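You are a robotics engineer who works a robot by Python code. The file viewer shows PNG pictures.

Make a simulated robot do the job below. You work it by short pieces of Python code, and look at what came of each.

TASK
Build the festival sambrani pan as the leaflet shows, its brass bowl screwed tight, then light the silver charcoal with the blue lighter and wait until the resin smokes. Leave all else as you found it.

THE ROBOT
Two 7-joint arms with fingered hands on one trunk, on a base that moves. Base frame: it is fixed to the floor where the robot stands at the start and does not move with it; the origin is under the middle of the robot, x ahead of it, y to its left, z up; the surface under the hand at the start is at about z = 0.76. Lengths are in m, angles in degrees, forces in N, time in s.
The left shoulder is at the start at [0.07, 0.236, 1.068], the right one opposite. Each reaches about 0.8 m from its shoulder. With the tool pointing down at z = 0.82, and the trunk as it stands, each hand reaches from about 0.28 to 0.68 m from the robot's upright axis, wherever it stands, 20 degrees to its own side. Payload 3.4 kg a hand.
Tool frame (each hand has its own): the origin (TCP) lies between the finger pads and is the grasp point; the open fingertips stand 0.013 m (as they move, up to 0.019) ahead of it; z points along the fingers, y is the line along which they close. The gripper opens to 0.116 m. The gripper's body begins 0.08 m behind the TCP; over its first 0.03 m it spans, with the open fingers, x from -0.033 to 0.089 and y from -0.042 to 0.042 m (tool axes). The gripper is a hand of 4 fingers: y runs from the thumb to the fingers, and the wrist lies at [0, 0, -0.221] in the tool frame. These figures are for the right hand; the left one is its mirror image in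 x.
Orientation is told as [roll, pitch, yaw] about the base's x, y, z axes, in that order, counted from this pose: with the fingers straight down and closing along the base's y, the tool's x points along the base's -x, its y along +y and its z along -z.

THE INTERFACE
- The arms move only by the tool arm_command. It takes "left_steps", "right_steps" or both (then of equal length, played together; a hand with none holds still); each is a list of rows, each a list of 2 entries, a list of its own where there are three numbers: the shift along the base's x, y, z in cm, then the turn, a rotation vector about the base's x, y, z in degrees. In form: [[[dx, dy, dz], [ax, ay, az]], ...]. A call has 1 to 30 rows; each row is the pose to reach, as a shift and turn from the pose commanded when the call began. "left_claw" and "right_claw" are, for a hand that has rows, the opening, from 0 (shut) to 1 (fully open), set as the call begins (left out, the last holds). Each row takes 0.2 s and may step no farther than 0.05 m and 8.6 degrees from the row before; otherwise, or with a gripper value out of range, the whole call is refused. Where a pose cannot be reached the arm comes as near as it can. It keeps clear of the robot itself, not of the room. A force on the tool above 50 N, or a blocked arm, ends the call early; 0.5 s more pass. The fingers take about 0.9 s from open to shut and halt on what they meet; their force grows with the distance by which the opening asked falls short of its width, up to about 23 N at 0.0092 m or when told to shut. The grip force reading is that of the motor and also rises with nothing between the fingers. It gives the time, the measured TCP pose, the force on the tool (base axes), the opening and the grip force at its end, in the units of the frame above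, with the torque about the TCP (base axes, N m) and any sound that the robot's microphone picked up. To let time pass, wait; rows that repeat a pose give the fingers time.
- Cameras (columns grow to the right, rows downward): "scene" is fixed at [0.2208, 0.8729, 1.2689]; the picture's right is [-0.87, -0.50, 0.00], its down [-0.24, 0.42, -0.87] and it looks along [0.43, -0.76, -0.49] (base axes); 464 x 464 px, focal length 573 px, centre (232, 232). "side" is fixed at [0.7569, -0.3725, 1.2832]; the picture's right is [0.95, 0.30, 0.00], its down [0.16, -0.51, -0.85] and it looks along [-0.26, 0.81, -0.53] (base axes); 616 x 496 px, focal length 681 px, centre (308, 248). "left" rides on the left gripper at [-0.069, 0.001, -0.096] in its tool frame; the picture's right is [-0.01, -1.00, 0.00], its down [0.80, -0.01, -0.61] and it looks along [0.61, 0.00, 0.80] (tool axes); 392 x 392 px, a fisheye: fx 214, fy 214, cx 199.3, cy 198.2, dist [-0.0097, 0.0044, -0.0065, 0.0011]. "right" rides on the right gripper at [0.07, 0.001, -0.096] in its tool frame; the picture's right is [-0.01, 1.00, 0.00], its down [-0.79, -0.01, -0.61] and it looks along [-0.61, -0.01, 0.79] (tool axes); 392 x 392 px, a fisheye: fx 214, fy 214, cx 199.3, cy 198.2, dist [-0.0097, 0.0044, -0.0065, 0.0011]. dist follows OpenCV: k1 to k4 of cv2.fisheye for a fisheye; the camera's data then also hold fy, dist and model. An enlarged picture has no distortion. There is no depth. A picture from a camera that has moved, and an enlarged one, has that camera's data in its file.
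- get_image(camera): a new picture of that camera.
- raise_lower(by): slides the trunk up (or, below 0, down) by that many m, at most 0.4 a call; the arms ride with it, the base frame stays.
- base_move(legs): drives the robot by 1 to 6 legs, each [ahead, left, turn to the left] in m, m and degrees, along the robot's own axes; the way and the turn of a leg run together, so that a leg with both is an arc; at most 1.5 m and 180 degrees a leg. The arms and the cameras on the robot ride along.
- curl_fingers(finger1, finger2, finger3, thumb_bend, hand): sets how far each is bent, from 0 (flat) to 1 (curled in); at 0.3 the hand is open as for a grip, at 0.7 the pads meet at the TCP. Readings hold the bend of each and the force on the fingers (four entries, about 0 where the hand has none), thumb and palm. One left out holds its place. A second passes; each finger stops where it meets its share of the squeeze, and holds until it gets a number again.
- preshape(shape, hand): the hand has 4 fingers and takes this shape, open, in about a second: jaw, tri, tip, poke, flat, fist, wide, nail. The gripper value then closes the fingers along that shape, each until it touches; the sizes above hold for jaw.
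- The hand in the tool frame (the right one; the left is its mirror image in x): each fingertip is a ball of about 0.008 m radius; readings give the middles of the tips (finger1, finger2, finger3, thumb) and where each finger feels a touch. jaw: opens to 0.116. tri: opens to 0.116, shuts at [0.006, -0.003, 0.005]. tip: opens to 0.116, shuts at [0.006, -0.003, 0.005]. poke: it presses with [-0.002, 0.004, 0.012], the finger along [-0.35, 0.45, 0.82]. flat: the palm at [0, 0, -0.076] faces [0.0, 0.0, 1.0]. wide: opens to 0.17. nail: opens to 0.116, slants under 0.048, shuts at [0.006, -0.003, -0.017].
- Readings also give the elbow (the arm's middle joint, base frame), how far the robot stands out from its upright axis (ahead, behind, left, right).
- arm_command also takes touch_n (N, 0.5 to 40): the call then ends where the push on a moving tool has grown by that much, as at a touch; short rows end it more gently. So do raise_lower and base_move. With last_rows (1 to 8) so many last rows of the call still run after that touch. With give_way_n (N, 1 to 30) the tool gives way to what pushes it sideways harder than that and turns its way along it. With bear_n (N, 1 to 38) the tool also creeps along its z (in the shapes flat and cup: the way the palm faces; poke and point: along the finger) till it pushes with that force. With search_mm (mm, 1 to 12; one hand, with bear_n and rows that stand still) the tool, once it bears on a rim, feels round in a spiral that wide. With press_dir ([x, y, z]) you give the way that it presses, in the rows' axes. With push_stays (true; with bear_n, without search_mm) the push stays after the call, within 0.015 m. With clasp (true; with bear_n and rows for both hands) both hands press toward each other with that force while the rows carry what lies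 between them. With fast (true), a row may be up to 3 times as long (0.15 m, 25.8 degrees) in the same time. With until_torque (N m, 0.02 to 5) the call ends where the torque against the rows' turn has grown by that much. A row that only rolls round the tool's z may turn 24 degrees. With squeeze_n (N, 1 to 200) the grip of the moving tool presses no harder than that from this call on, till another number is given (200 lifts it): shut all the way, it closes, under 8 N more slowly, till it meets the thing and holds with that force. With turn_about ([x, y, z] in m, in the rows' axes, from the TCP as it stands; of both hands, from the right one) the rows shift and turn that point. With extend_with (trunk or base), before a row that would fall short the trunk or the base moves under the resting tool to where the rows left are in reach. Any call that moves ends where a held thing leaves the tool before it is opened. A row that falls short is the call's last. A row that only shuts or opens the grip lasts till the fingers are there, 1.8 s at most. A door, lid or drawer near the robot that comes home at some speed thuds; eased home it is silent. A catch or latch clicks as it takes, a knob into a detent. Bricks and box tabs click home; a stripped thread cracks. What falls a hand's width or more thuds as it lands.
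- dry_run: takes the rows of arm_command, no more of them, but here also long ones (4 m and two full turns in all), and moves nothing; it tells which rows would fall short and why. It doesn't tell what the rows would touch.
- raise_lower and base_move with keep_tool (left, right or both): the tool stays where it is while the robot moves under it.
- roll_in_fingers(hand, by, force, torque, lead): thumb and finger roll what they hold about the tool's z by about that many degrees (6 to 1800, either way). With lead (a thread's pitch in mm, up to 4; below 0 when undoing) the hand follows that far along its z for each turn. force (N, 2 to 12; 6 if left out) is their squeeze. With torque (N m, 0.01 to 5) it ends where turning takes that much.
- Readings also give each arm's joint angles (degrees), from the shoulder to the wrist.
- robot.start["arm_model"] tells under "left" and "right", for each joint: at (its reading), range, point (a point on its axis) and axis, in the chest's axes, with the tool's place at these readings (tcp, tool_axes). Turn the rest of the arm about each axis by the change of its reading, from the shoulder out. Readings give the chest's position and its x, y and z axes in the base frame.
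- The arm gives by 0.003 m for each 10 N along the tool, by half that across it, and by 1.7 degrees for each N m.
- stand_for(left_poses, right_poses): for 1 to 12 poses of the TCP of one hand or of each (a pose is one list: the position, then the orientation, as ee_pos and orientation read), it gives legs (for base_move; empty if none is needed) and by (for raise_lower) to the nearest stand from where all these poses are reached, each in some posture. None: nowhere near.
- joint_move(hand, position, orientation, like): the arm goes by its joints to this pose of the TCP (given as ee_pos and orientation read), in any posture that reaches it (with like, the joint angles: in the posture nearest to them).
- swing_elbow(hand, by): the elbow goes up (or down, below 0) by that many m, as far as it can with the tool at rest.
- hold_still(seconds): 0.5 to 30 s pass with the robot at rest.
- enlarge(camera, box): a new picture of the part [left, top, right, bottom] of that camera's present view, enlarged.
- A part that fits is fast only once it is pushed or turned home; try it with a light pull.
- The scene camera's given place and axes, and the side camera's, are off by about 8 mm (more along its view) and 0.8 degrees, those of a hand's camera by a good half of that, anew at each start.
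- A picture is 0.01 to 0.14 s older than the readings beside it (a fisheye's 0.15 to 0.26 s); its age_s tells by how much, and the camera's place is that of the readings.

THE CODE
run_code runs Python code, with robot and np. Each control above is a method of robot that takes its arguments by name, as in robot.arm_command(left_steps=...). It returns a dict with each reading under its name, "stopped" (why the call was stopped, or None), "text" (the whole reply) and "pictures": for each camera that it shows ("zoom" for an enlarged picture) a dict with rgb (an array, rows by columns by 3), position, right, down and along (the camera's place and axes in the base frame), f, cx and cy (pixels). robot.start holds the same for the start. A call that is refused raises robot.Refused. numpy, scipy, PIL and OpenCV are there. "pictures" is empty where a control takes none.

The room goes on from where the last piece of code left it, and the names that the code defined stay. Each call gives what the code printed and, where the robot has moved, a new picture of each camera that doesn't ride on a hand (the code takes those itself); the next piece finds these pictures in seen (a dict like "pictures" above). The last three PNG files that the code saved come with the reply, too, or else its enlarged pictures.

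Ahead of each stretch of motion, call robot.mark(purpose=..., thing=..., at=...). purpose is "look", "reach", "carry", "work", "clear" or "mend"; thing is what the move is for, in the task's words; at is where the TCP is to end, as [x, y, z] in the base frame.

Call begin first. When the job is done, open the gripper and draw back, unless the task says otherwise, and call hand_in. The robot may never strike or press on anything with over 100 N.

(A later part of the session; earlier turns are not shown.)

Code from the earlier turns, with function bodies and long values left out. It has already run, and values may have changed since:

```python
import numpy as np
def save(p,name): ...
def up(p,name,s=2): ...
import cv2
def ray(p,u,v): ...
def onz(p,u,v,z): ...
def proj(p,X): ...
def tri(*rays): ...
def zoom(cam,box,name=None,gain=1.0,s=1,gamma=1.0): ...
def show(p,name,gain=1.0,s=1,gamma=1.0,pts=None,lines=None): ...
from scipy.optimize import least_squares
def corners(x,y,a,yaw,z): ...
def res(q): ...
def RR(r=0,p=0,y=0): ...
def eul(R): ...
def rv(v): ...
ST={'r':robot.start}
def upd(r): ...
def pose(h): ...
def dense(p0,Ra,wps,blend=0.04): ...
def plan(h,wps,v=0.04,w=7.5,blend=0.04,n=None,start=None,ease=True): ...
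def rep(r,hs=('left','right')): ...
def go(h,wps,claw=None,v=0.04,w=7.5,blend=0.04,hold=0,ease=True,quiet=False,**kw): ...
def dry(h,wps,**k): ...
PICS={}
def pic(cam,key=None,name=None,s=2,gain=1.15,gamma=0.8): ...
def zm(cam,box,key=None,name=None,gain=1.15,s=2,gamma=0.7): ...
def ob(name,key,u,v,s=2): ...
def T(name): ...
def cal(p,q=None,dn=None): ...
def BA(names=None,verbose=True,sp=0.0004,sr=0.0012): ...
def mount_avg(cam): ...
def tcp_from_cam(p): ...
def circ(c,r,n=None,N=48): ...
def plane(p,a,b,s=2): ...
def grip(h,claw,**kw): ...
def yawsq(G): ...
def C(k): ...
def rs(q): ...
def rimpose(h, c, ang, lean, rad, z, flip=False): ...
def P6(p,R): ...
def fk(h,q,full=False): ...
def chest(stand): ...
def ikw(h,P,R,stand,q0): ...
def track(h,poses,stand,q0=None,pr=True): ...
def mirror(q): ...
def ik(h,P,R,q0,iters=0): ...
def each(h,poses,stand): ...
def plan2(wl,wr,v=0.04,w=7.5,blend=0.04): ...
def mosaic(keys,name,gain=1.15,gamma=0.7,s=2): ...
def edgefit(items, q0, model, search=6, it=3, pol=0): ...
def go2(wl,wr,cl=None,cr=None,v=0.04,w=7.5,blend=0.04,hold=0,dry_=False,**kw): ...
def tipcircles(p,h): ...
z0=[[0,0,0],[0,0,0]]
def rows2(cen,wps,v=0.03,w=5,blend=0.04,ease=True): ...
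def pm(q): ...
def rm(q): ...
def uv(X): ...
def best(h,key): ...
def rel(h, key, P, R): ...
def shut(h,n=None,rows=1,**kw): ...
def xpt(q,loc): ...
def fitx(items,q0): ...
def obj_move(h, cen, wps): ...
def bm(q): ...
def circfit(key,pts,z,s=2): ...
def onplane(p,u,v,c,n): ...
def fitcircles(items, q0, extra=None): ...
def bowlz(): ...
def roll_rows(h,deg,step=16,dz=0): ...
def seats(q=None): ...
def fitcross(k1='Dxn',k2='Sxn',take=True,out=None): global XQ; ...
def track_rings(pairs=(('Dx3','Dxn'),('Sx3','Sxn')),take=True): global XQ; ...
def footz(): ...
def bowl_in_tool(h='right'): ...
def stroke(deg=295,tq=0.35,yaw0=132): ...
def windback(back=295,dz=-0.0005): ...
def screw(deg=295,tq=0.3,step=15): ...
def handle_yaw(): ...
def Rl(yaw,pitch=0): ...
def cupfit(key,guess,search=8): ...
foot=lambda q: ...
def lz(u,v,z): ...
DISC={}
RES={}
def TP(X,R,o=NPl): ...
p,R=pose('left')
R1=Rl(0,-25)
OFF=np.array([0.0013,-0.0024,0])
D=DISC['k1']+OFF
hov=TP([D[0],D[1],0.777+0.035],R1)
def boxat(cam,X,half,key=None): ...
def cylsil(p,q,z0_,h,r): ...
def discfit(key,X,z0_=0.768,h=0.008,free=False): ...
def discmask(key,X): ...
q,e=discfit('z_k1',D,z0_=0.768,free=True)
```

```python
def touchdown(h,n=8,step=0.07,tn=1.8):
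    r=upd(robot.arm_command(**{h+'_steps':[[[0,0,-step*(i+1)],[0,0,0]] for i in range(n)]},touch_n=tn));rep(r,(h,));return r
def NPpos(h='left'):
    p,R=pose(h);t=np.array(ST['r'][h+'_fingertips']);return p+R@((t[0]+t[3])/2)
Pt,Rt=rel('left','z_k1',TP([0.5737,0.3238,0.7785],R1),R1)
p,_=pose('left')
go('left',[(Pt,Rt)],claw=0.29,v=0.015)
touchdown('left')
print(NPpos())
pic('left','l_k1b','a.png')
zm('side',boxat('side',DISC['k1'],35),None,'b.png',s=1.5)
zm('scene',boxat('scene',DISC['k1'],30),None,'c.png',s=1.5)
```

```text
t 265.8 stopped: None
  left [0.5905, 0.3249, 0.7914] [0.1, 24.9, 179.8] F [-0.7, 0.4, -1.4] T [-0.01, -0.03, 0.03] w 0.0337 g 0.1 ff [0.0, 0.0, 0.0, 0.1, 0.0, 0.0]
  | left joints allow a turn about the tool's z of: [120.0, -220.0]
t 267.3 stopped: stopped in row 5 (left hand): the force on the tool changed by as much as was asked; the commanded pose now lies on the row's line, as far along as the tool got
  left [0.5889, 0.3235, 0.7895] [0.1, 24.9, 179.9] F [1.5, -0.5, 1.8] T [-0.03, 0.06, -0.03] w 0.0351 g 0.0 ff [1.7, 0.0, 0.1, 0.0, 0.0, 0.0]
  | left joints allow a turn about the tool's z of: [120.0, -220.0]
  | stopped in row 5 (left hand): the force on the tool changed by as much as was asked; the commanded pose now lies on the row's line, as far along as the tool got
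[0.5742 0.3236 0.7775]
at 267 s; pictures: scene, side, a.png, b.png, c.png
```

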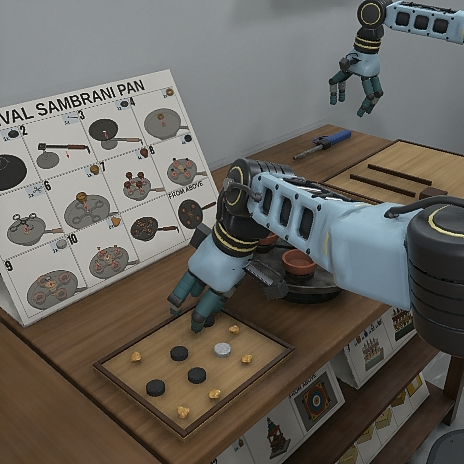

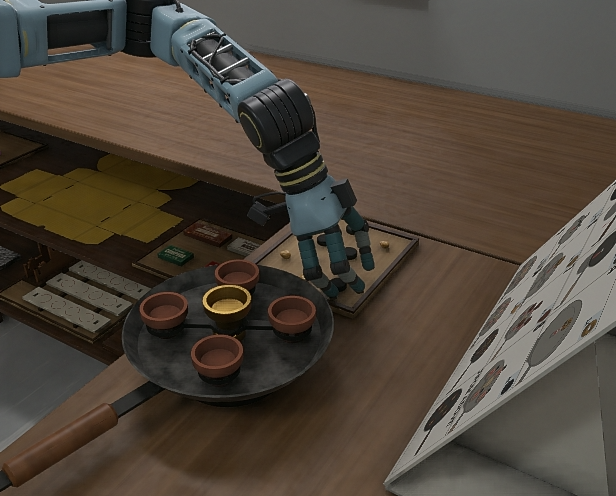

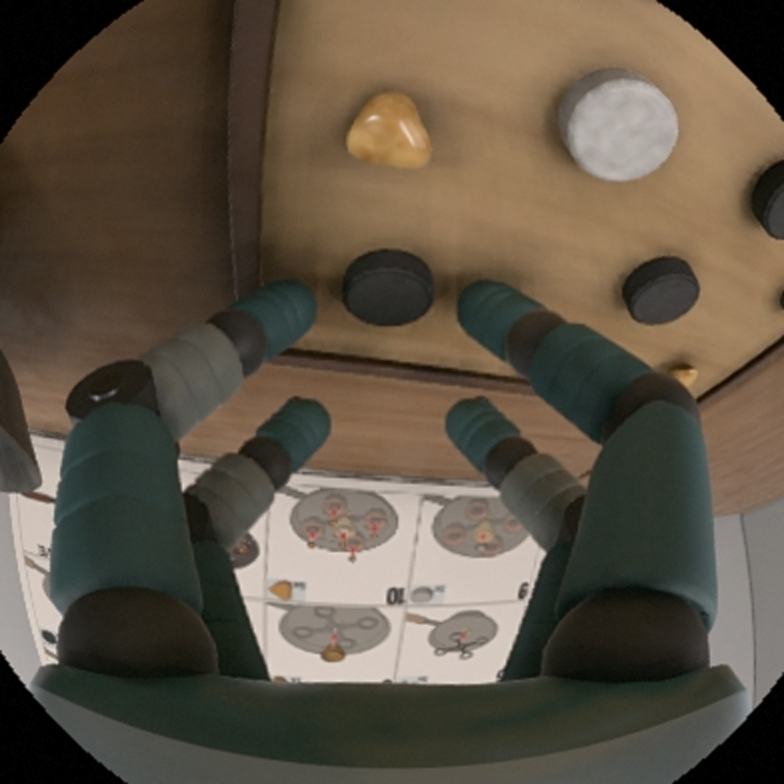

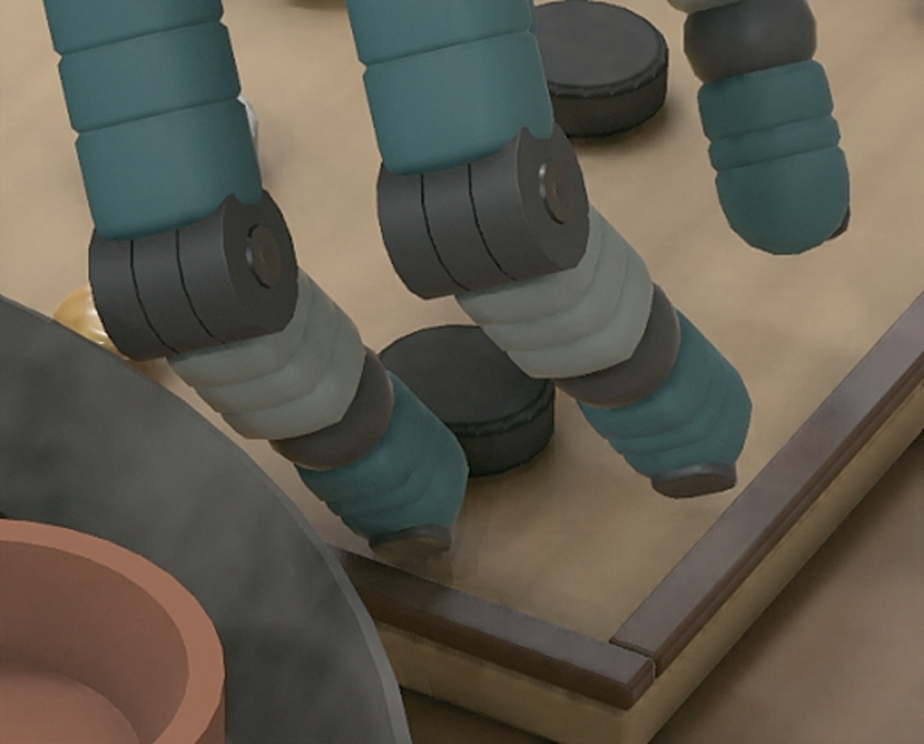

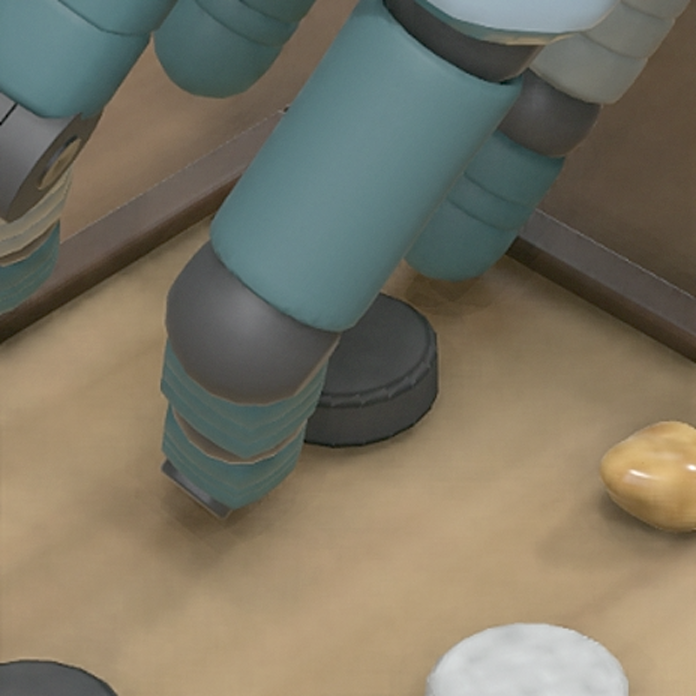

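```python
zm('left',boxat('left',[0.574,0.324,0.772],45,'l_k1b'),'z_k1b','a.png',gain=1.4)
for zz in(0.766,0.767,0.768,0.769):
    print(zz,discfit('z_k1',D,z0_=zz,free=True),discfit('z_k1b',[0.574,0.324,0.772],z0_=zz,free=True))
show(C('z_k1b'),'a.png',1.4,2,0.7,lines=tipcircles('z_k1b','left'))
print(tcp_from_cam(PICS['z_k1b'])[0],ST['r']['left_fingertips'],ST['r']['left_touch'])
```

```text
0.766 (array([0.5745, 0.3242, 0.0116, 0.0061]), 0.28760164888796025) (array([0.5771, 0.323 , 0.0121, 0.0057]), 0.6602650575182771)
0.767 (array([0.5737, 0.3242, 0.0115, 0.006 ]), 0.2881284096995158) (array([0.576 , 0.323 , 0.0119, 0.0057]), 0.6601402964080478)
0.768 (array([0.573 , 0.3242, 0.0114, 0.006 ]), 0.2881341396022883) (array([0.575 , 0.323 , 0.0117, 0.0056]), 0.6601137557829875)
0.769 (array([0.5722, 0.3242, 0.0113, 0.0059]), 0.288132896782022) (array([0.5739, 0.3231, 0.0116, 0.0055]), 0.6600973566763066)
[0.5906 0.323  0.7888] [[-0.0184, 0.0254, 0.0044], [0.0188, 0.023, 0.0034], [0.0188, -0.0252, 0.0033], [-0.0184, -0.0255, 0.0049]] [[-0.023, 0.0266, 0.0141], None, None, None]
at 267 s; pictures: a.png
```

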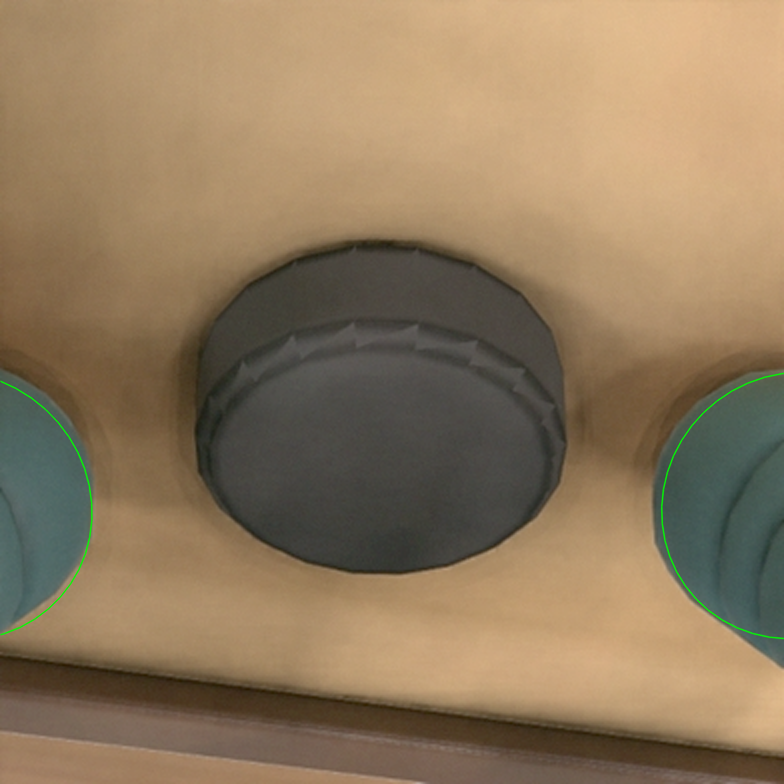

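```python
r=upd(robot.arm_command(left_steps=[[[0,0,-0.05],[0,0,0]]],left_claw=0.0,squeeze_n=8))
rep(r,('left',));print(r['left_fingertips'],r['left_touch'])
if r['left_gripper_force']<5:
    r=shut('left',8)
print(NPpos())
zm('left',boxat('left',[0.574,0.324,0.772],45,'l_k1b'),'z_k1c','a.png',gain=1.4)
zm('side',boxat('side',DISC['k1'],35),None,'b.png',s=1.5)
```

```text
t 268.8 stopped: None
  left [0.5891, 0.324, 0.7894] [0.1, 24.9, 179.8] F [0.6, 0.1, 0.7] T [-0.02, 0.02, 0.02] w 0.016 g 0.0 ff [0.8, 0.1, 0.1, 0.0, 1.1, 0.0]
  | left joints allow a turn about the tool's z of: [120.0, -220.0]
[[-0.0186, 0.0177, 0.0045], [0.0188, 0.0118, 0.0049], [0.0188, -0.0098, 0.0049], [-0.0176, -0.0184, 0.0041]] [[-0.0219, 0.016, 0.0096], None, None, [-0.0225, -0.0171, 0.0105]]
t 271.7 stopped: None
  left [0.5896, 0.324, 0.7901] [0.0, 24.9, 179.8] F [-0.4, -0.6, 2.5] T [0.01, 0.04, -0.02] w 0.0114 g 5.4 ff [4.0, 0.1, 0.0, 0.0, 4.5, 0.0]
  tips [[-0.0186, 0.0169, 0.0039], [0.0188, 0.0063, 0.0048], [0.019, -0.0063, 0.0043], [-0.0177, -0.0156, 0.0037]] touch [[-0.0193, 0.011, 0.007], None, None, [-0.0184, -0.0104, 0.0072]] waits 4
[0.5747 0.3234 0.779 ]
at 272 s; pictures: scene, side, a.png, b.png
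```

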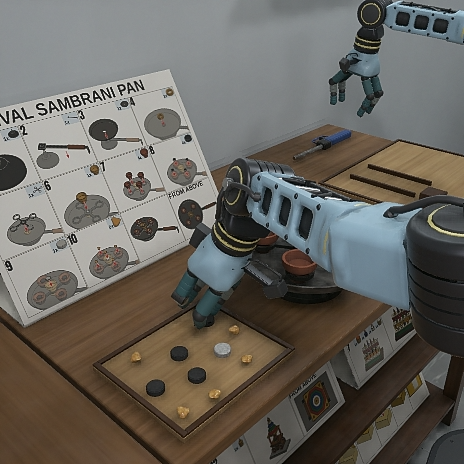

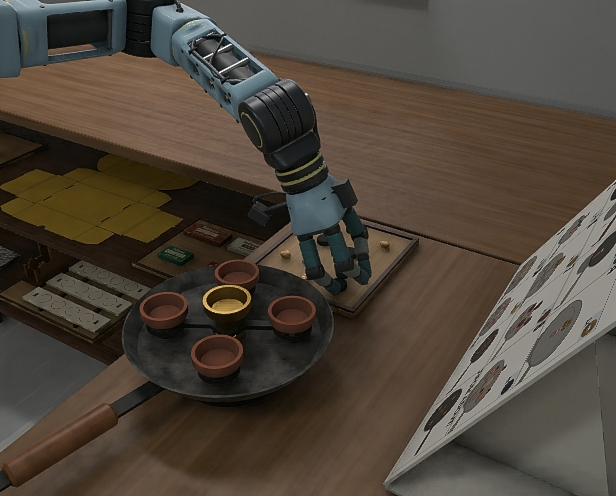

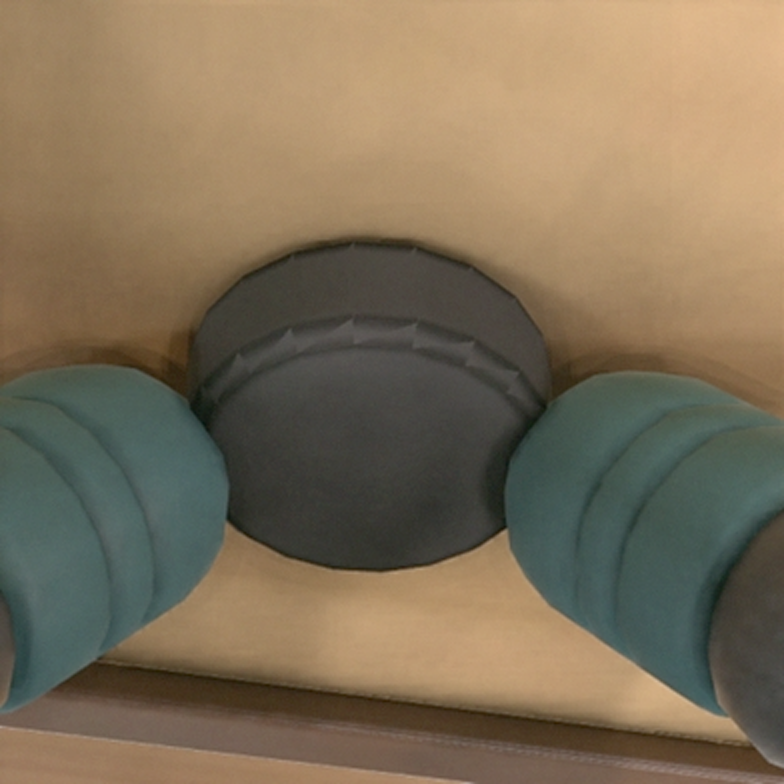

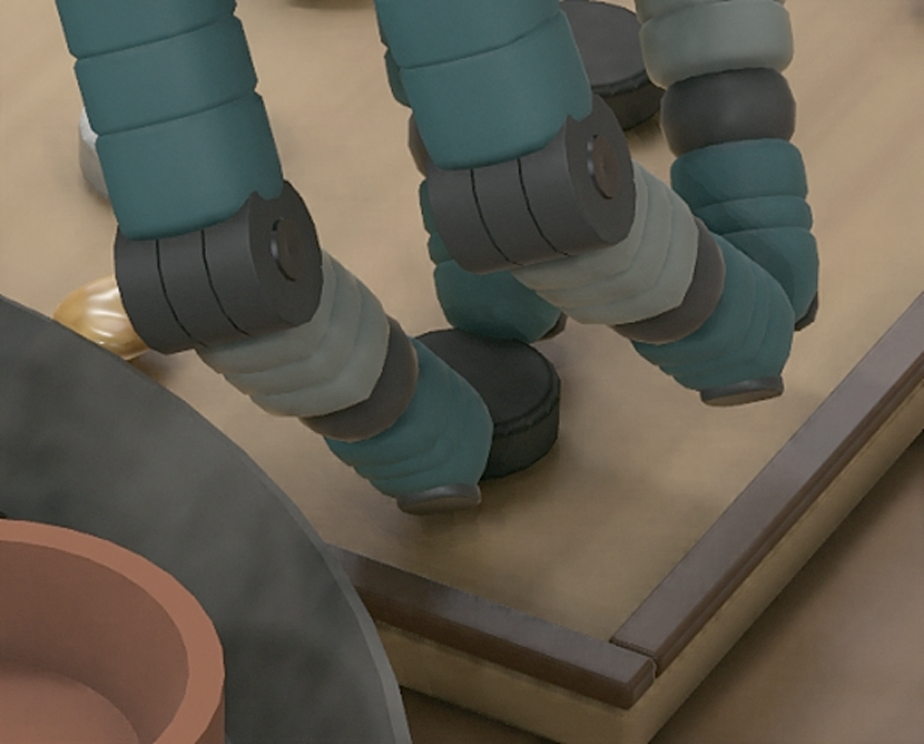

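```python
S=seats()
robot.mark(purpose='carry',thing='black charcoal disc',at=list(TP([S[3][0],S[3][1],0.854],R1)))
p,R=pose('left')
r=go('left',[(p+[0,0,0.012],R)],v=0.008)
print(r['left_fingertips'],r['left_touch'])
zm('left',[152,101,242,191],'z_k1d','a.png',gain=1.4)
zm('side',boxat('side',DISC['k1']+[0,0,0.01],35),None,'b.png',s=1.5)
```

```text
t 273.0 stopped: stopped in row 4 (left hand): the held thing left the tool; the commanded pose is now the measured one
  left [0.591, 0.3231, 0.7987] [0.1, 24.9, 179.8] F [-0.7, 0.4, 0.1] T [-0.01, 0.02, 0.02] w 0.0001 g 0.0 ff [0.1, 0.0, 0.0, 0.0, 0.0, 0.0]
  | left joints allow a turn about the tool's z of: [120.0, -220.0]
  | stopped in row 4 (left hand): the held thing left the tool; the commanded pose is now the measured one
Traceback (most recent call last):
  File "code114", line 5, in <module>
    print(r['left_fingertips'],r['left_touch'])
                               ~^^^^^^^^^^^^^^
KeyError: 'left_touch'
at 273 s; pictures: scene, side
```

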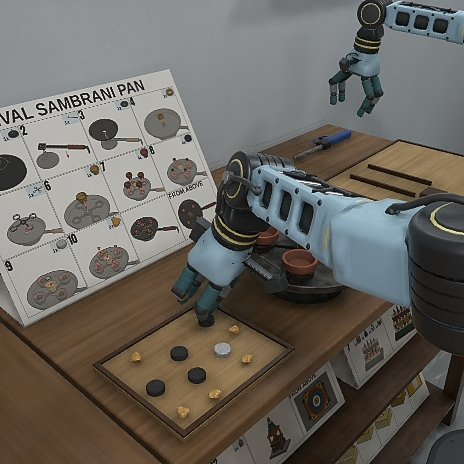

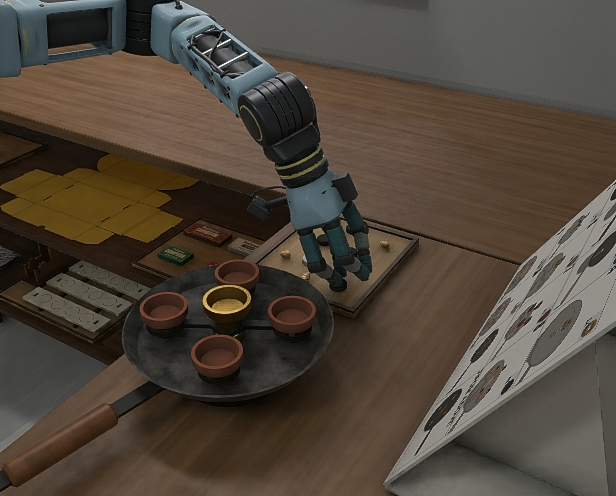

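```python
R2=Rl(-5,-12)
D2=DISC['k2']+[0,-0.0008,0]
hov=TP([D2[0],D2[1],0.777+0.03],R2)
robot.mark(purpose='mend',thing='black charcoal disc',at=list(hov))
p,R=pose('left')
go('left',[(p+[0,0.005,0.015],R),(hov,R2)],claw=0.3,blend=0.02,v=0.03)
r=upd(robot.preshape(shape='nail',hand='left'));rep(r,('left',));print(r['left_fingertips'])
r=grip('left',0.29)
print(r['text'])
pic('left','l_k2','a.png')
zm('side',boxat('side',DISC['k2']+[0,0,0.04],55),None,'b.png',s=1.5)
zm('scene',boxat('scene',DISC['k2']+[0,0,0.04],55),None,'c.png',s=1.5)
```

```text
t 274.6 stopped: None
  left [0.5867, 0.3985, 0.8144] [0.2, 12.4, 175.2] F [0.5, -0.1, -0.4] T [-0.04, 0.01, 0.02] w 0.0342 g 0.1 ff [0.0, 0.1, 0.1, 0.0, 0.0, 0.1]
  | left joints allow a turn about the tool's z of: [100.0, -240.0]
t 275.5 stopped: None
  left [0.5867, 0.3988, 0.8145] [0.1, 12.4, 175.2] F [-0.3, 1.2, -0.1] T [0.02, -0.04, 0.01] w 0.1151 g 0.1 ff [0.1, 0.0, 0.0, 0.0, 0.0, 0.0]
[[-0.0191, 0.0648, 0.0049], [0.0186, 0.065, 0.0047], [0.0191, -0.0643, 0.0052], [-0.0168, -0.0648, 0.0047]]
t 277.7 stopped: None
  left [0.5867, 0.3988, 0.8145] [0.1, 12.4, 175.2] F [0.0, -0.3, -0.1] T [0.0, -0.02, -0.01] w 0.0328 g 0.1 ff [0.0, 0.1, 0.0, 0.1, 0.0, 0.0]
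  | left joints allow a turn about the tool's z of: [100.0, -240.0]
  tips [[-0.019, 0.0235, -0.0163], [0.0193, 0.0246, -0.0171], [0.019, -0.0245, -0.0171], [-0.0177, -0.0249, -0.0184]]
time_s: 277.7
left_ee_pos: [0.5867, 0.3988, 0.8145]
left_orientation: [0.1, 12.4, 175.2]
left_ft_force: [0.0, -0.3, -0.1]
left_mean force: [-0.12, 0.07, 0.01]
left_torque: [0.0, -0.02, -0.01]
left_gripper_width: 0.0328
left_gripper_force: 0.1
left_shape: nail
left_bend: [0.62, 0.62, 0.62, 0.48]
left_finger forces: [0.0, 0.1, 0.0, 0.1, 0.0, 0.0]
left_fingertips: [[-0.019, 0.0235, -0.0163], [0.0193, 0.0246, -0.0171], [0.019, -0.0245, -0.0171], [-0.0177, -0.0249, -0.0184]]
left_joint angles: [83.6, 71.6, -88.1, 92.9, 84.1, -73.9, -72.8]
left_elbow: [0.2406, 0.4843, 1.0581]
right_ee_pos: [0.6531, -0.4867, 0.8604]
right_orientation: [9.7, 0.6, -103.5]
right_ft_force: [-1.1, -0.3, -0.2]
right_mean force: [0.17, 0.08, 0.2]
right_torque: [0.03, 0.0, 0.0]
right_gripper_width: 0.0624
right_gripper_force: 0.0
right_shape: tip
right_bend: [0.48, 0.48, 0.48, 0.48]
right_finger forces: [0.0, 0.1, 0.1, 0.1, 0.0, 0.0]
right_fingertips: [[0.0191, 0.0391, 0.0037], [-0.0193, 0.0395, 0.0037], [-0.0195, -0.0397, 0.0053], [0.0183, -0.0397, 0.0038]]
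right_joint angles: [83.6, 54.2, -74.8, 53.4, 79.4, -85.9, 11.8]
right_elbow: [0.3133, -0.4426, 1.055]
left joints allow a turn about the tool's z of: [100.0, -240.0]
trunk travel left (down, up): [-0.574, 0.366]
robot x, y, heading: [0.0587, 0.0002, -0.1]
stands out: [0.658, 0.263, 0.546, 0.528]
chest position: [0.062, -0.0009, 1.066]
chest axes: [[1.0, 0.0, -0.0029], [0.0, 1.0, 0.0], [0.0029, 0.0, 1.0]]
at 278 s; pictures: scene, side, a.png, b.png, c.png
```

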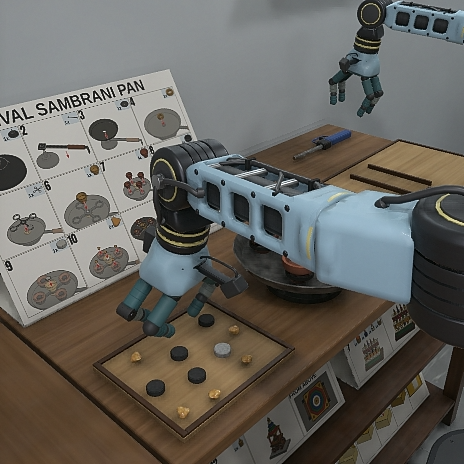

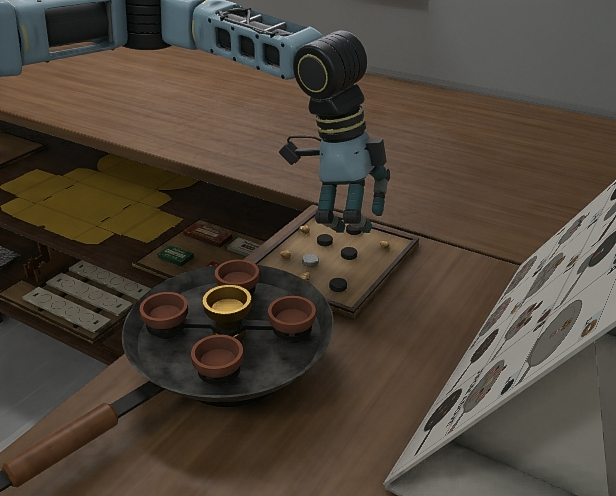

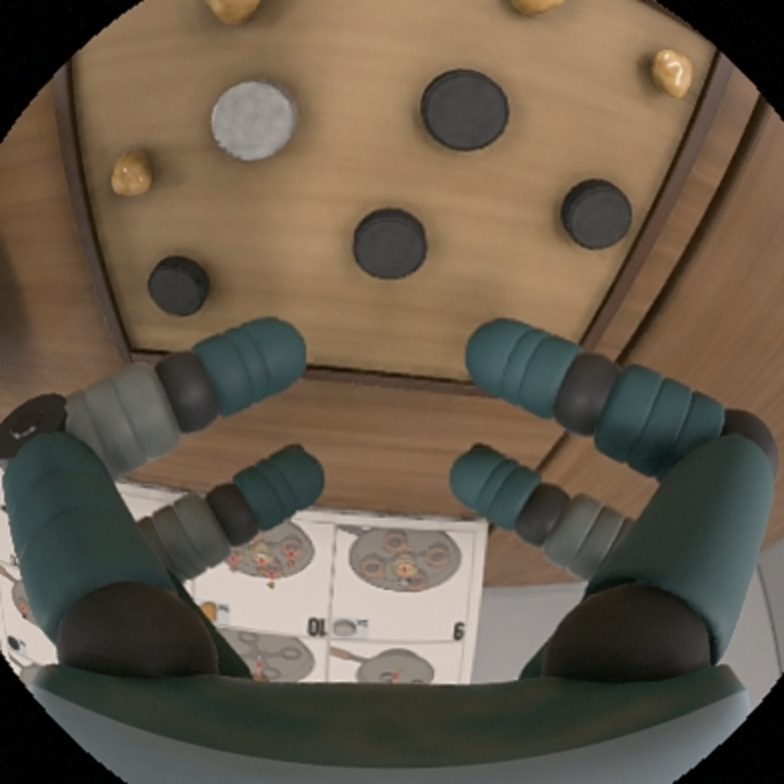

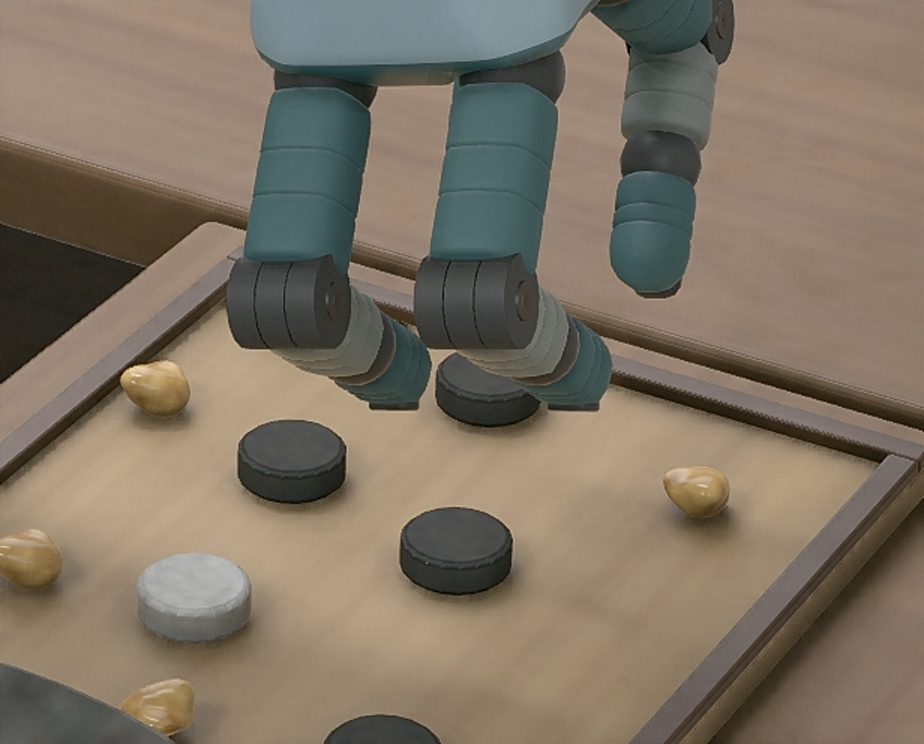

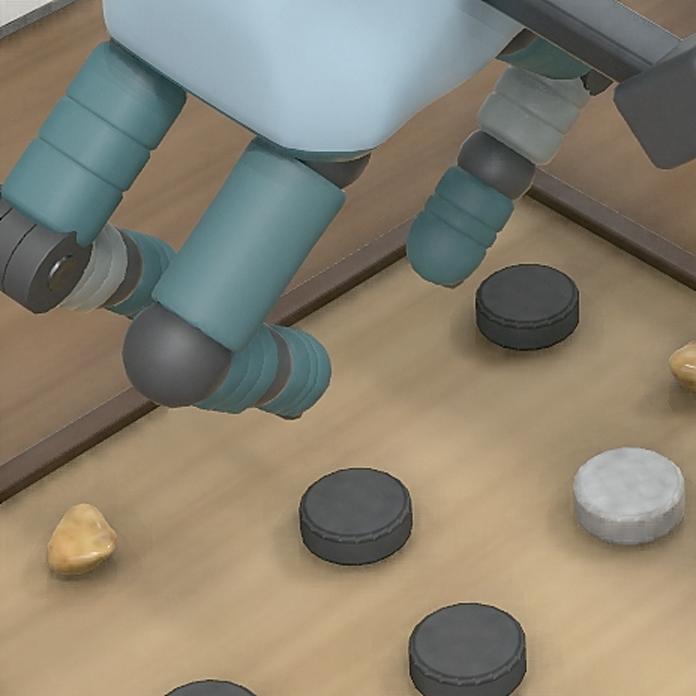

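```python
NN=np.array([-0.0185,-0.0003,-0.0172])
PICS['c_a']['cam']='scene'
TR=np.array([onz(C('c_a'),u/2,v/2,0.771)[:2] for u,v in [(409,604),(578,697),(372,858),(198,731)]]);print('tray inner',TR)
IT={**{k:(np.array(v[:2]),0.0115,0.007) for k,v in DISC.items()},**{k:(np.array(v[:2]),0.009,0.012) for k,v in RES.items()}}
for k in ['k1','k2','k3','k4','ag']:
    X=np.array([*DISC[k][:2],0.772]);zm('left',boxat('left',X,30,'l_k2'),'z2_'+k)
    print(k,discfit('z2_'+k,X,z0_=0.767,h=0.006),DISC[k])
def clear(k,az,tilt,w,present):
    R=Rl(az,-tilt);c=np.array([*IT[k][0],0.767+0.009]);T=c-R@NN;m=(1,None)
    for x in(-0.019,0.019):
        for sgn in(1,-1):
            ws=np.linspace(IT[k][1]+0.008 if x<0 else 0.008,w/2+0.008,4)
            for y in ws:
                for d in np.linspace(0,0.045,10):
                    P_=T+R@np.array([x,sgn*(y+d*0.85),-0.017-d*0.53]);rad=0.0085+0.004*d/0.045
                    for o in present:
                        if o==k: continue
                        cc,r_,h_=IT[o];dh=max(np.linalg.norm(P_[:2]-cc)-r_,0);dv=max(P_[2]-0.767-h_,0)
                        m=min(m,(np.hypot(dh,dv)-rad,o))
                    for i in range(4):
                        a,b=TR[i],TR[(i+1)%4];n=np.array([-(b-a)[1],(b-a)[0]]);n/=np.linalg.norm(n)
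                        if n@(TR.mean(0)-a)<0:n=-n
                        m=min(m,(np.hypot(max(n@(P_[:2]-a),0),max(P_[2]-0.771,0))-rad,'rim'))
                for d in np.linspace(0,1,8):
                    P_=T+R@(np.array([x,sgn*(y+0.04),-0.042])*(1-d)+np.array([x,sgn*0.03,-0.09])*d)
                    m=min(m,(np.hypot(max(np.linalg.norm(P_[:2]-[0.5005,0.1515])-0.1127,0),P_[2]-0.824)-0.013,'pan'))
    return round(float(m[0])*1000,1),m[1]
pres=list(IT)
for k in ['k2','k1','k3','k4','ag','r1','r2','r3','r4','r5']:
    print(k,[(az,*clear(k,az,4,0.033 if k[0]!='r' else 0.027,pres)) for az in range(-60,76,15)]);pres.remove(k)
```

```text
tray inner [[0.601  0.2872]
 [0.4495 0.3204]
 [0.4931 0.4992]
 [0.6459 0.4678]]
k1 (array([0.5759, 0.3233, 0.0117, 0.006 ]), 0.9370767598123332) [0.5738 0.3248 0.7759]
k2 (array([0.5702, 0.3992, 0.0116, 0.006 ]), 0.4055628737228363) [0.5688 0.4    0.7757]
k3 (array([0.5284, 0.422 , 0.0117, 0.006 ]), 1.176496369050077) [0.5272 0.4228 0.7759]
k4 (array([0.5601, 0.4644, 0.0117, 0.006 ]), 0.9035877685421747) [0.5589 0.4651 0.7761]
ag (array([0.5245, 0.3663, 0.0115, 0.006 ]), 0.703853774351743) [0.5234 0.3669 0.7756]
k2 [(-60, -0.5, 'r5'), (-45, -0.7, 'r5'), (-30, 4.9, 'r5'), (-15, -3.0, 'r5'), (0, -6.9, 'r5'), (15, -4.7, 'r5'), (30, -0.4, 'r5'), (45, 0.1, 'k3'), (60, -3.1, 'r5'), (75, -7.0, 'r5')]
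k1 [(-60, -1.1, 'rim'), (-45, -1.1, 'rim'), (-30, -1.1, 'rim'), (-15, -1.3, 'rim'), (0, -1.1, 'rim'), (15, -1.1, 'rim'), (30, -1.1, 'rim'), (45, -1.1, 'rim'), (60, -1.0, 'rim'), (75, -4.4, 'r1')]
k3 [(-60, -4.1, 'ag'), (-45, -1.7, 'ag'), (-30, 1.4, 'k4'), (-15, 3.6, 'ag'), (0, -1.1, 'k4'), (15, -4.1, 'k4'), (30, -4.1, 'k4'), (45, -4.8, 'r3'), (60, -7.3, 'r3'), (75, -6.3, 'r3')]
k4 [(-60, -2.7, 'r5'), (-45, -3.7, 'rim'), (-30, -3.7, 'rim'), (-15, -3.7, 'rim'), (0, -3.7, 'rim'), (15, -4.4, 'r5'), (30, -3.2, 'rim'), (45, -1.1, 'rim'), (60, -1.1, 'rim'), (75, -1.6, 'r4')]
ag [(-60, -8.5, 'r1'), (-45, -8.5, 'r1'), (-30, -5.0, 'r1'), (-15, -0.4, 'r1'), (0, -7.0, 'r1'), (15, -7.3, 'r1'), (30, -2.4, 'r1'), (45, 5.4, 'r2'), (60, -2.3, 'r2'), (75, -7.8, 'r2')]
r1 [(-60, -5.3, 'pan'), (-45, -8.4, 'pan'), (-30, -5.6, 'pan'), (-15, -3.7, 'rim'), (0, -3.7, 'rim'), (15, -3.1, 'rim'), (30, -1.1, 'rim'), (45, 1.6, 'rim'), (60, 6.4, 'rim'), (75, 1.4, 'r2')]
r2 [(-60, 0.2, 'rim'), (-45, 3.6, 'rim'), (-30, 9.0, 'rim'), (-15, 8.9, 'r3'), (0, 8.0, 'r3'), (15, 4.6, 'rim'), (30, 1.0, 'rim'), (45, -1.1, 'rim'), (60, -2.1, 'rim'), (75, -2.6, 'rim')]
r3 [(-60, -3.7, 'rim'), (-45, -3.7, 'rim'), (-30, -4.3, 'r4'), (-15, -3.9, 'r4'), (0, -0.6, 'rim'), (15, -3.9, 'r4'), (30, -8.5, 'r4'), (45, -8.5, 'r4'), (60, -8.5, 'r4'), (75, -8.5, 'r4')]
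r4 [(-60, -3.7, 'rim'), (-45, -3.7, 'rim'), (-30, -3.7, 'rim'), (-15, -3.7, 'rim'), (0, -3.7, 'rim'), (15, -3.7, 'rim'), (30, -3.7, 'rim'), (45, -3.7, 'rim'), (60, -3.7, 'rim'), (75, -3.7, 'rim')]
r5 [(-60, -1.1, 'rim'), (-45, -1.1, 'rim'), (-30, -1.1, 'rim'), (-15, -1.1, 'rim'), (0, -1.1, 'rim'), (15, -1.1, 'rim'), (30, -1.1, 'rim'), (45, -1.1, 'rim'), (60, -1.7, 'rim'), (75, -2.3, 'rim')]
at 278 s; pictures: 411_zoom.png, 412_zoom.png, 413_zoom.png
```

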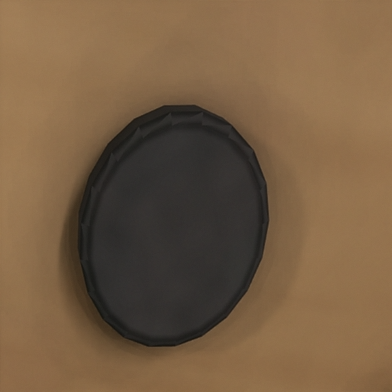

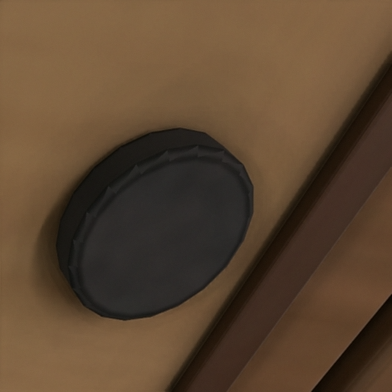

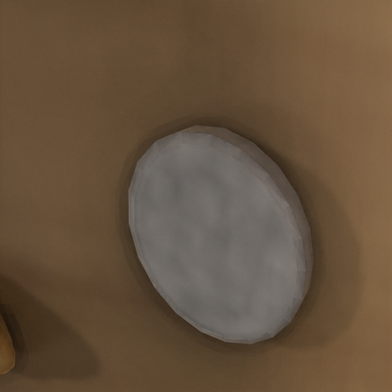

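```python
R2=Rl(-30,-4)
X=np.array([0.5696,0.3992,0.7795])
Pt,Rt=rel('left','z2_k2',TP(X,R2,NN),R2)
robot.mark(purpose='reach',thing='black charcoal disc',at=list(Pt-[0,0,0.003]))
go('left',[(Pt+[0,0,0.018],Rt),(Pt,Rt)],v=0.015,blend=0.01)
r=upd(robot.arm_command(left_steps=[z0]*4,bear_n=3));rep(r,('left',));print(r['left_fingertips'],r.get('left_touch'),NPpos())
pic('left','l_k2b','a.png')
zm('left',boxat('left',X,50,'l_k2b'),'z_k2b','b.png',gain=1.4)
zm('scene',boxat('scene',X,35),None,'c.png',s=1.5)
```

```text
t 279.6 stopped: None
  left [0.5865, 0.3908, 0.7648] [-0.3, 3.6, 149.7] F [0.1, 0.2, 0.7] T [0.03, -0.01, -0.04] w 0.0335 g 0.0 ff [0.0, 0.1, 0.0, 0.0, 0.1, 0.1]
  | left joints allow a turn about the tool's z of: [70.0, -270.0]
t 280.9 stopped: None
  left [0.5865, 0.3896, 0.7623] [-0.3, 3.7, 149.8] F [-0.3, 0.4, 0.7] T [0.02, 0.0, -0.01] w 0.0335 g 0.0 ff [0.4, 0.0, 0.0, 0.1, 0.1, 0.1]
  | left joints allow a turn about the tool's z of: [70.0, -270.0]
[[-0.0182, 0.0248, -0.0167], [0.0193, 0.0246, -0.0171], [0.019, -0.0245, -0.0171], [-0.0189, -0.0249, -0.0165]] [[-0.0227, 0.0234, -0.0084], None, None, None] [0.5696 0.3994 0.7777]
at 281 s; pictures: scene, side, a.png, b.png, c.png
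```

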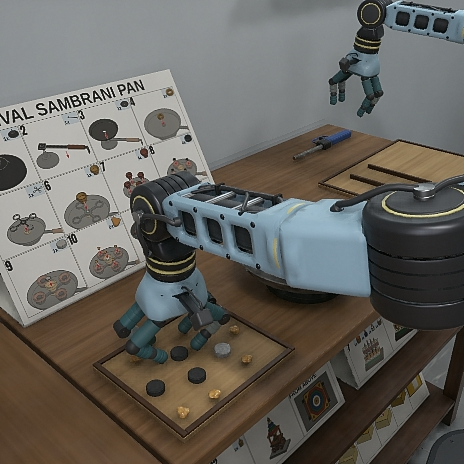

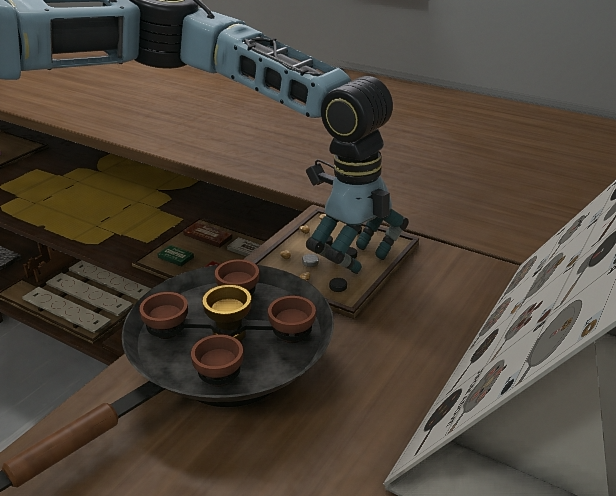

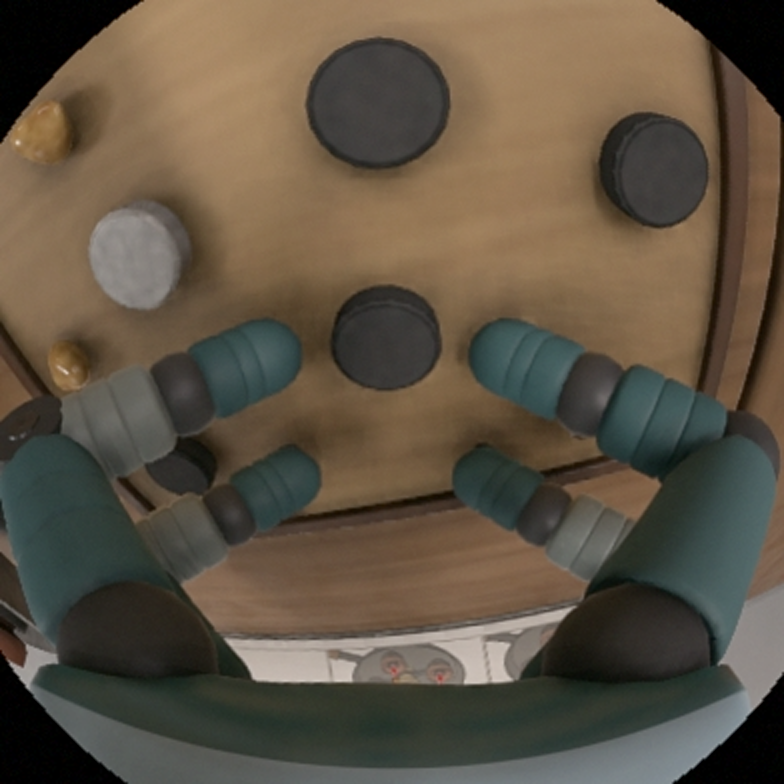

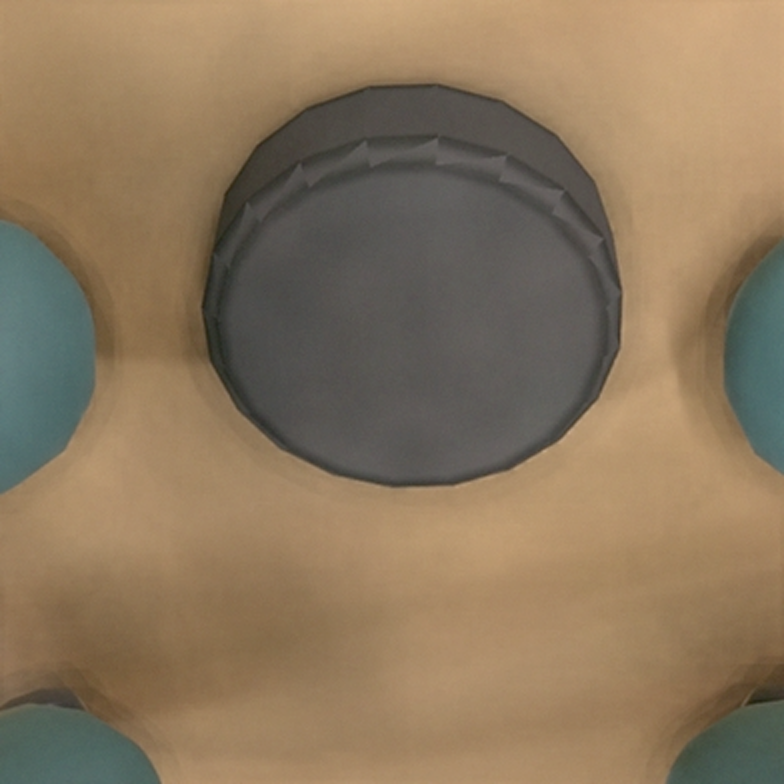

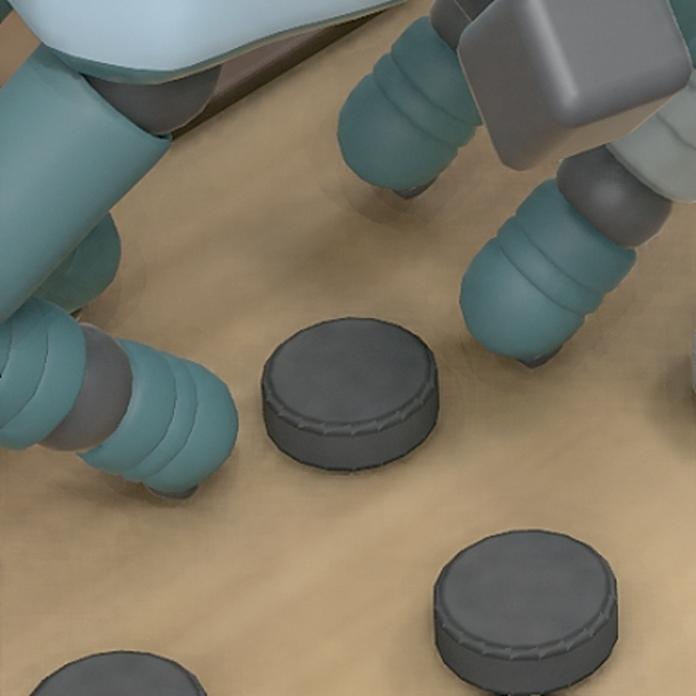

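```python
r=upd(robot.arm_command(left_steps=[[[0,0,-0.08],[0,0,0]]]*2,bear_n=3));rep(r,('left',));print(r['left_fingertips'],r.get('left_touch'),NPpos())
r=upd(robot.arm_command(left_steps=[z0]*10,left_claw=0.0,squeeze_n=5,bear_n=3));rep(r,('left',));print(r['left_fingertips'],r.get('left_touch'),NPpos())
zm('left',boxat('left',X,50,'l_k2b'),'z_k2c','b.png',gain=1.4)
zm('scene',boxat('scene',X,35),None,'c.png',s=1.5)
```

```text
t 281.6 stopped: None
  left [0.5863, 0.3891, 0.7618] [-0.3, 3.7, 149.8] F [1.8, -1.0, 4.9] T [0.04, 0.09, -0.02] w 0.0334 g 0.1 ff [2.9, 0.0, 0.0, 0.0, 1.6, 0.0]
  | left joints allow a turn about the tool's z of: [70.0, -270.0]
[[-0.0196, 0.024, -0.0182], [0.0193, 0.0246, -0.0171], [0.019, -0.0245, -0.0171], [-0.0181, -0.0246, -0.0165]] [[-0.0232, 0.0226, -0.0078], None, None, [-0.0235, -0.0234, -0.0081]] [0.5692 0.3993 0.7779]
t 283.8 stopped: None
  left [0.5873, 0.3897, 0.7599] [-0.1, 3.8, 149.7] F [0.5, 0.0, 2.5] T [0.04, 0.06, -0.02] w 0.0135 g 4.8 ff [3.8, 0.0, 0.1, 0.1, 5.1, 0.0]
  | left joints allow a turn about the tool's z of: [70.0, -270.0]
[[-0.0185, 0.017, -0.0194], [0.0186, 0.0055, -0.0183], [0.0194, -0.0069, -0.0192], [-0.0175, -0.0171, -0.0183]] [[-0.0195, 0.0106, -0.0156], None, None, [-0.0199, -0.0125, -0.0146]] [0.5707 0.3994 0.7775]
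at 284 s; pictures: scene, side, b.png, c.png
```

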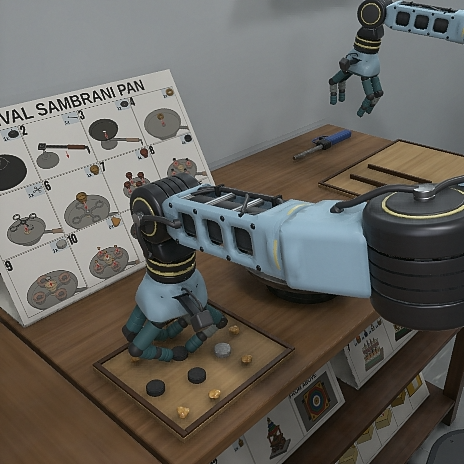

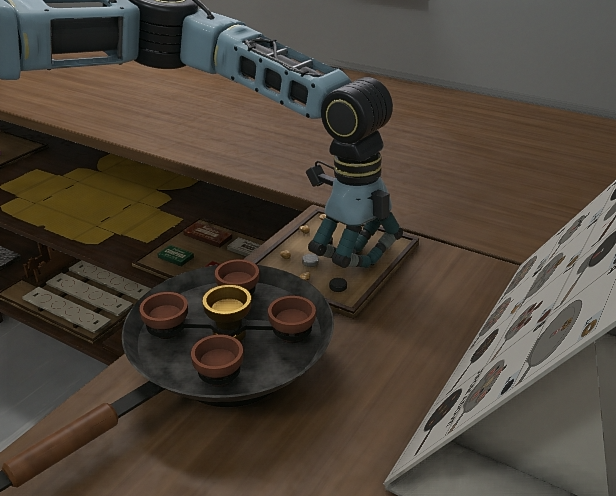

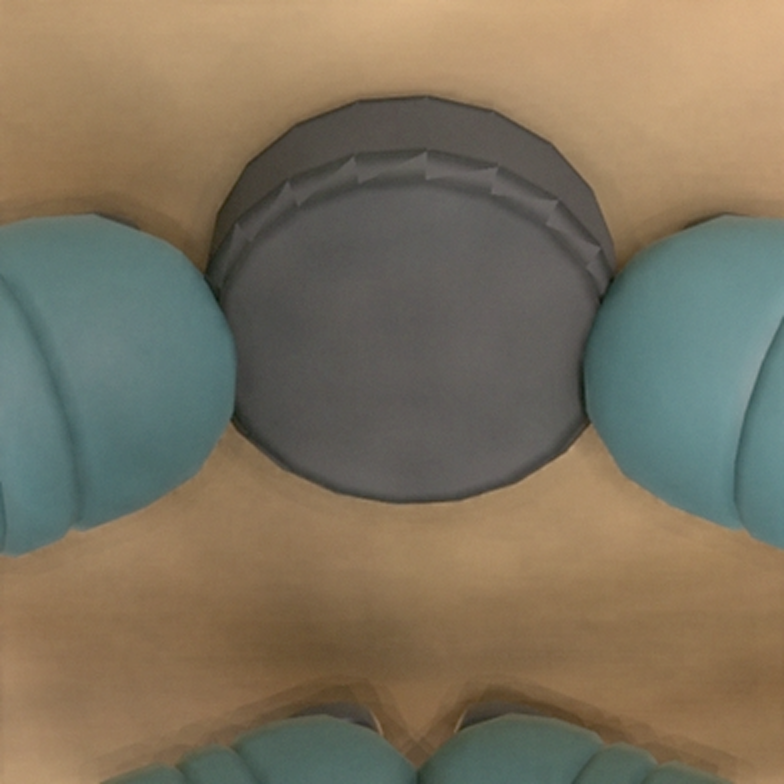

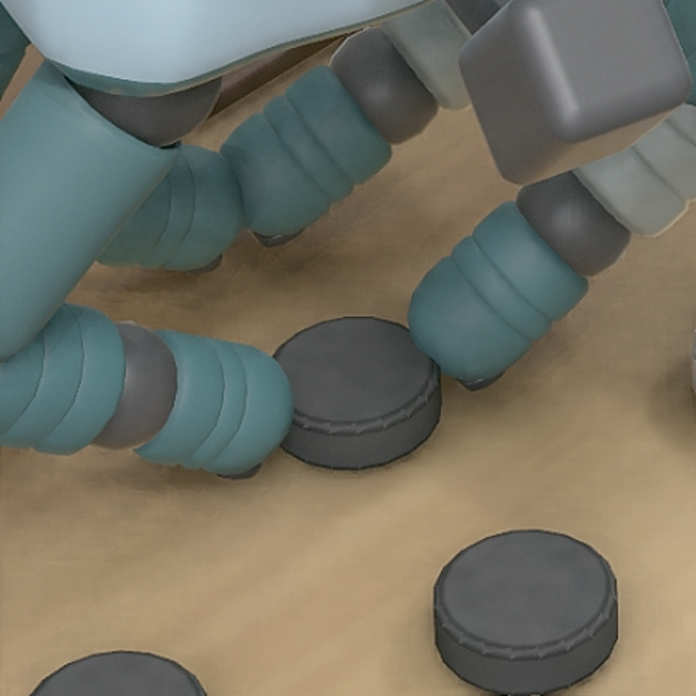

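```python
robot.mark(purpose='carry',thing='black charcoal disc',at=list(TP([S[3][0],S[3][1],0.854],R2,NN)))
r=upd(robot.arm_command(left_steps=[[[0,0,0.5],[0,0,0]],[[0,0,1.3],[0,0,0]],[[0,0,2.0],[0,0,0]]]));rep(r,('left',));print(r['left_fingertips'],r.get('left_touch'),NPpos())
zm('left',boxat('left',X,50,'l_k2b'),'z_k2d','b.png',gain=1.4)
zm('scene',boxat('scene',X+[0,0,0.01],35),None,'c.png',s=1.5)
```

```text
t 285.1 stopped: None
  left [0.5879, 0.3897, 0.7793] [-0.1, 3.8, 149.8] F [0.5, 0.1, 0.4] T [-0.03, -0.03, 0.01] w 0.0132 g 4.9 ff [2.8, 0.0, 0.0, 0.0, 2.8, 0.0]
  | left joints allow a turn about the tool's z of: [70.0, -270.0]
[[-0.0192, 0.0174, -0.0178], [0.0186, 0.0055, -0.0183], [0.0194, -0.0069, -0.0192], [-0.0175, -0.0171, -0.0183]] [[-0.0179, 0.0107, -0.0157], None, None, [-0.0188, -0.0119, -0.0172]] [0.571  0.3994 0.7961]
at 285 s; pictures: scene, side, b.png, c.png
```

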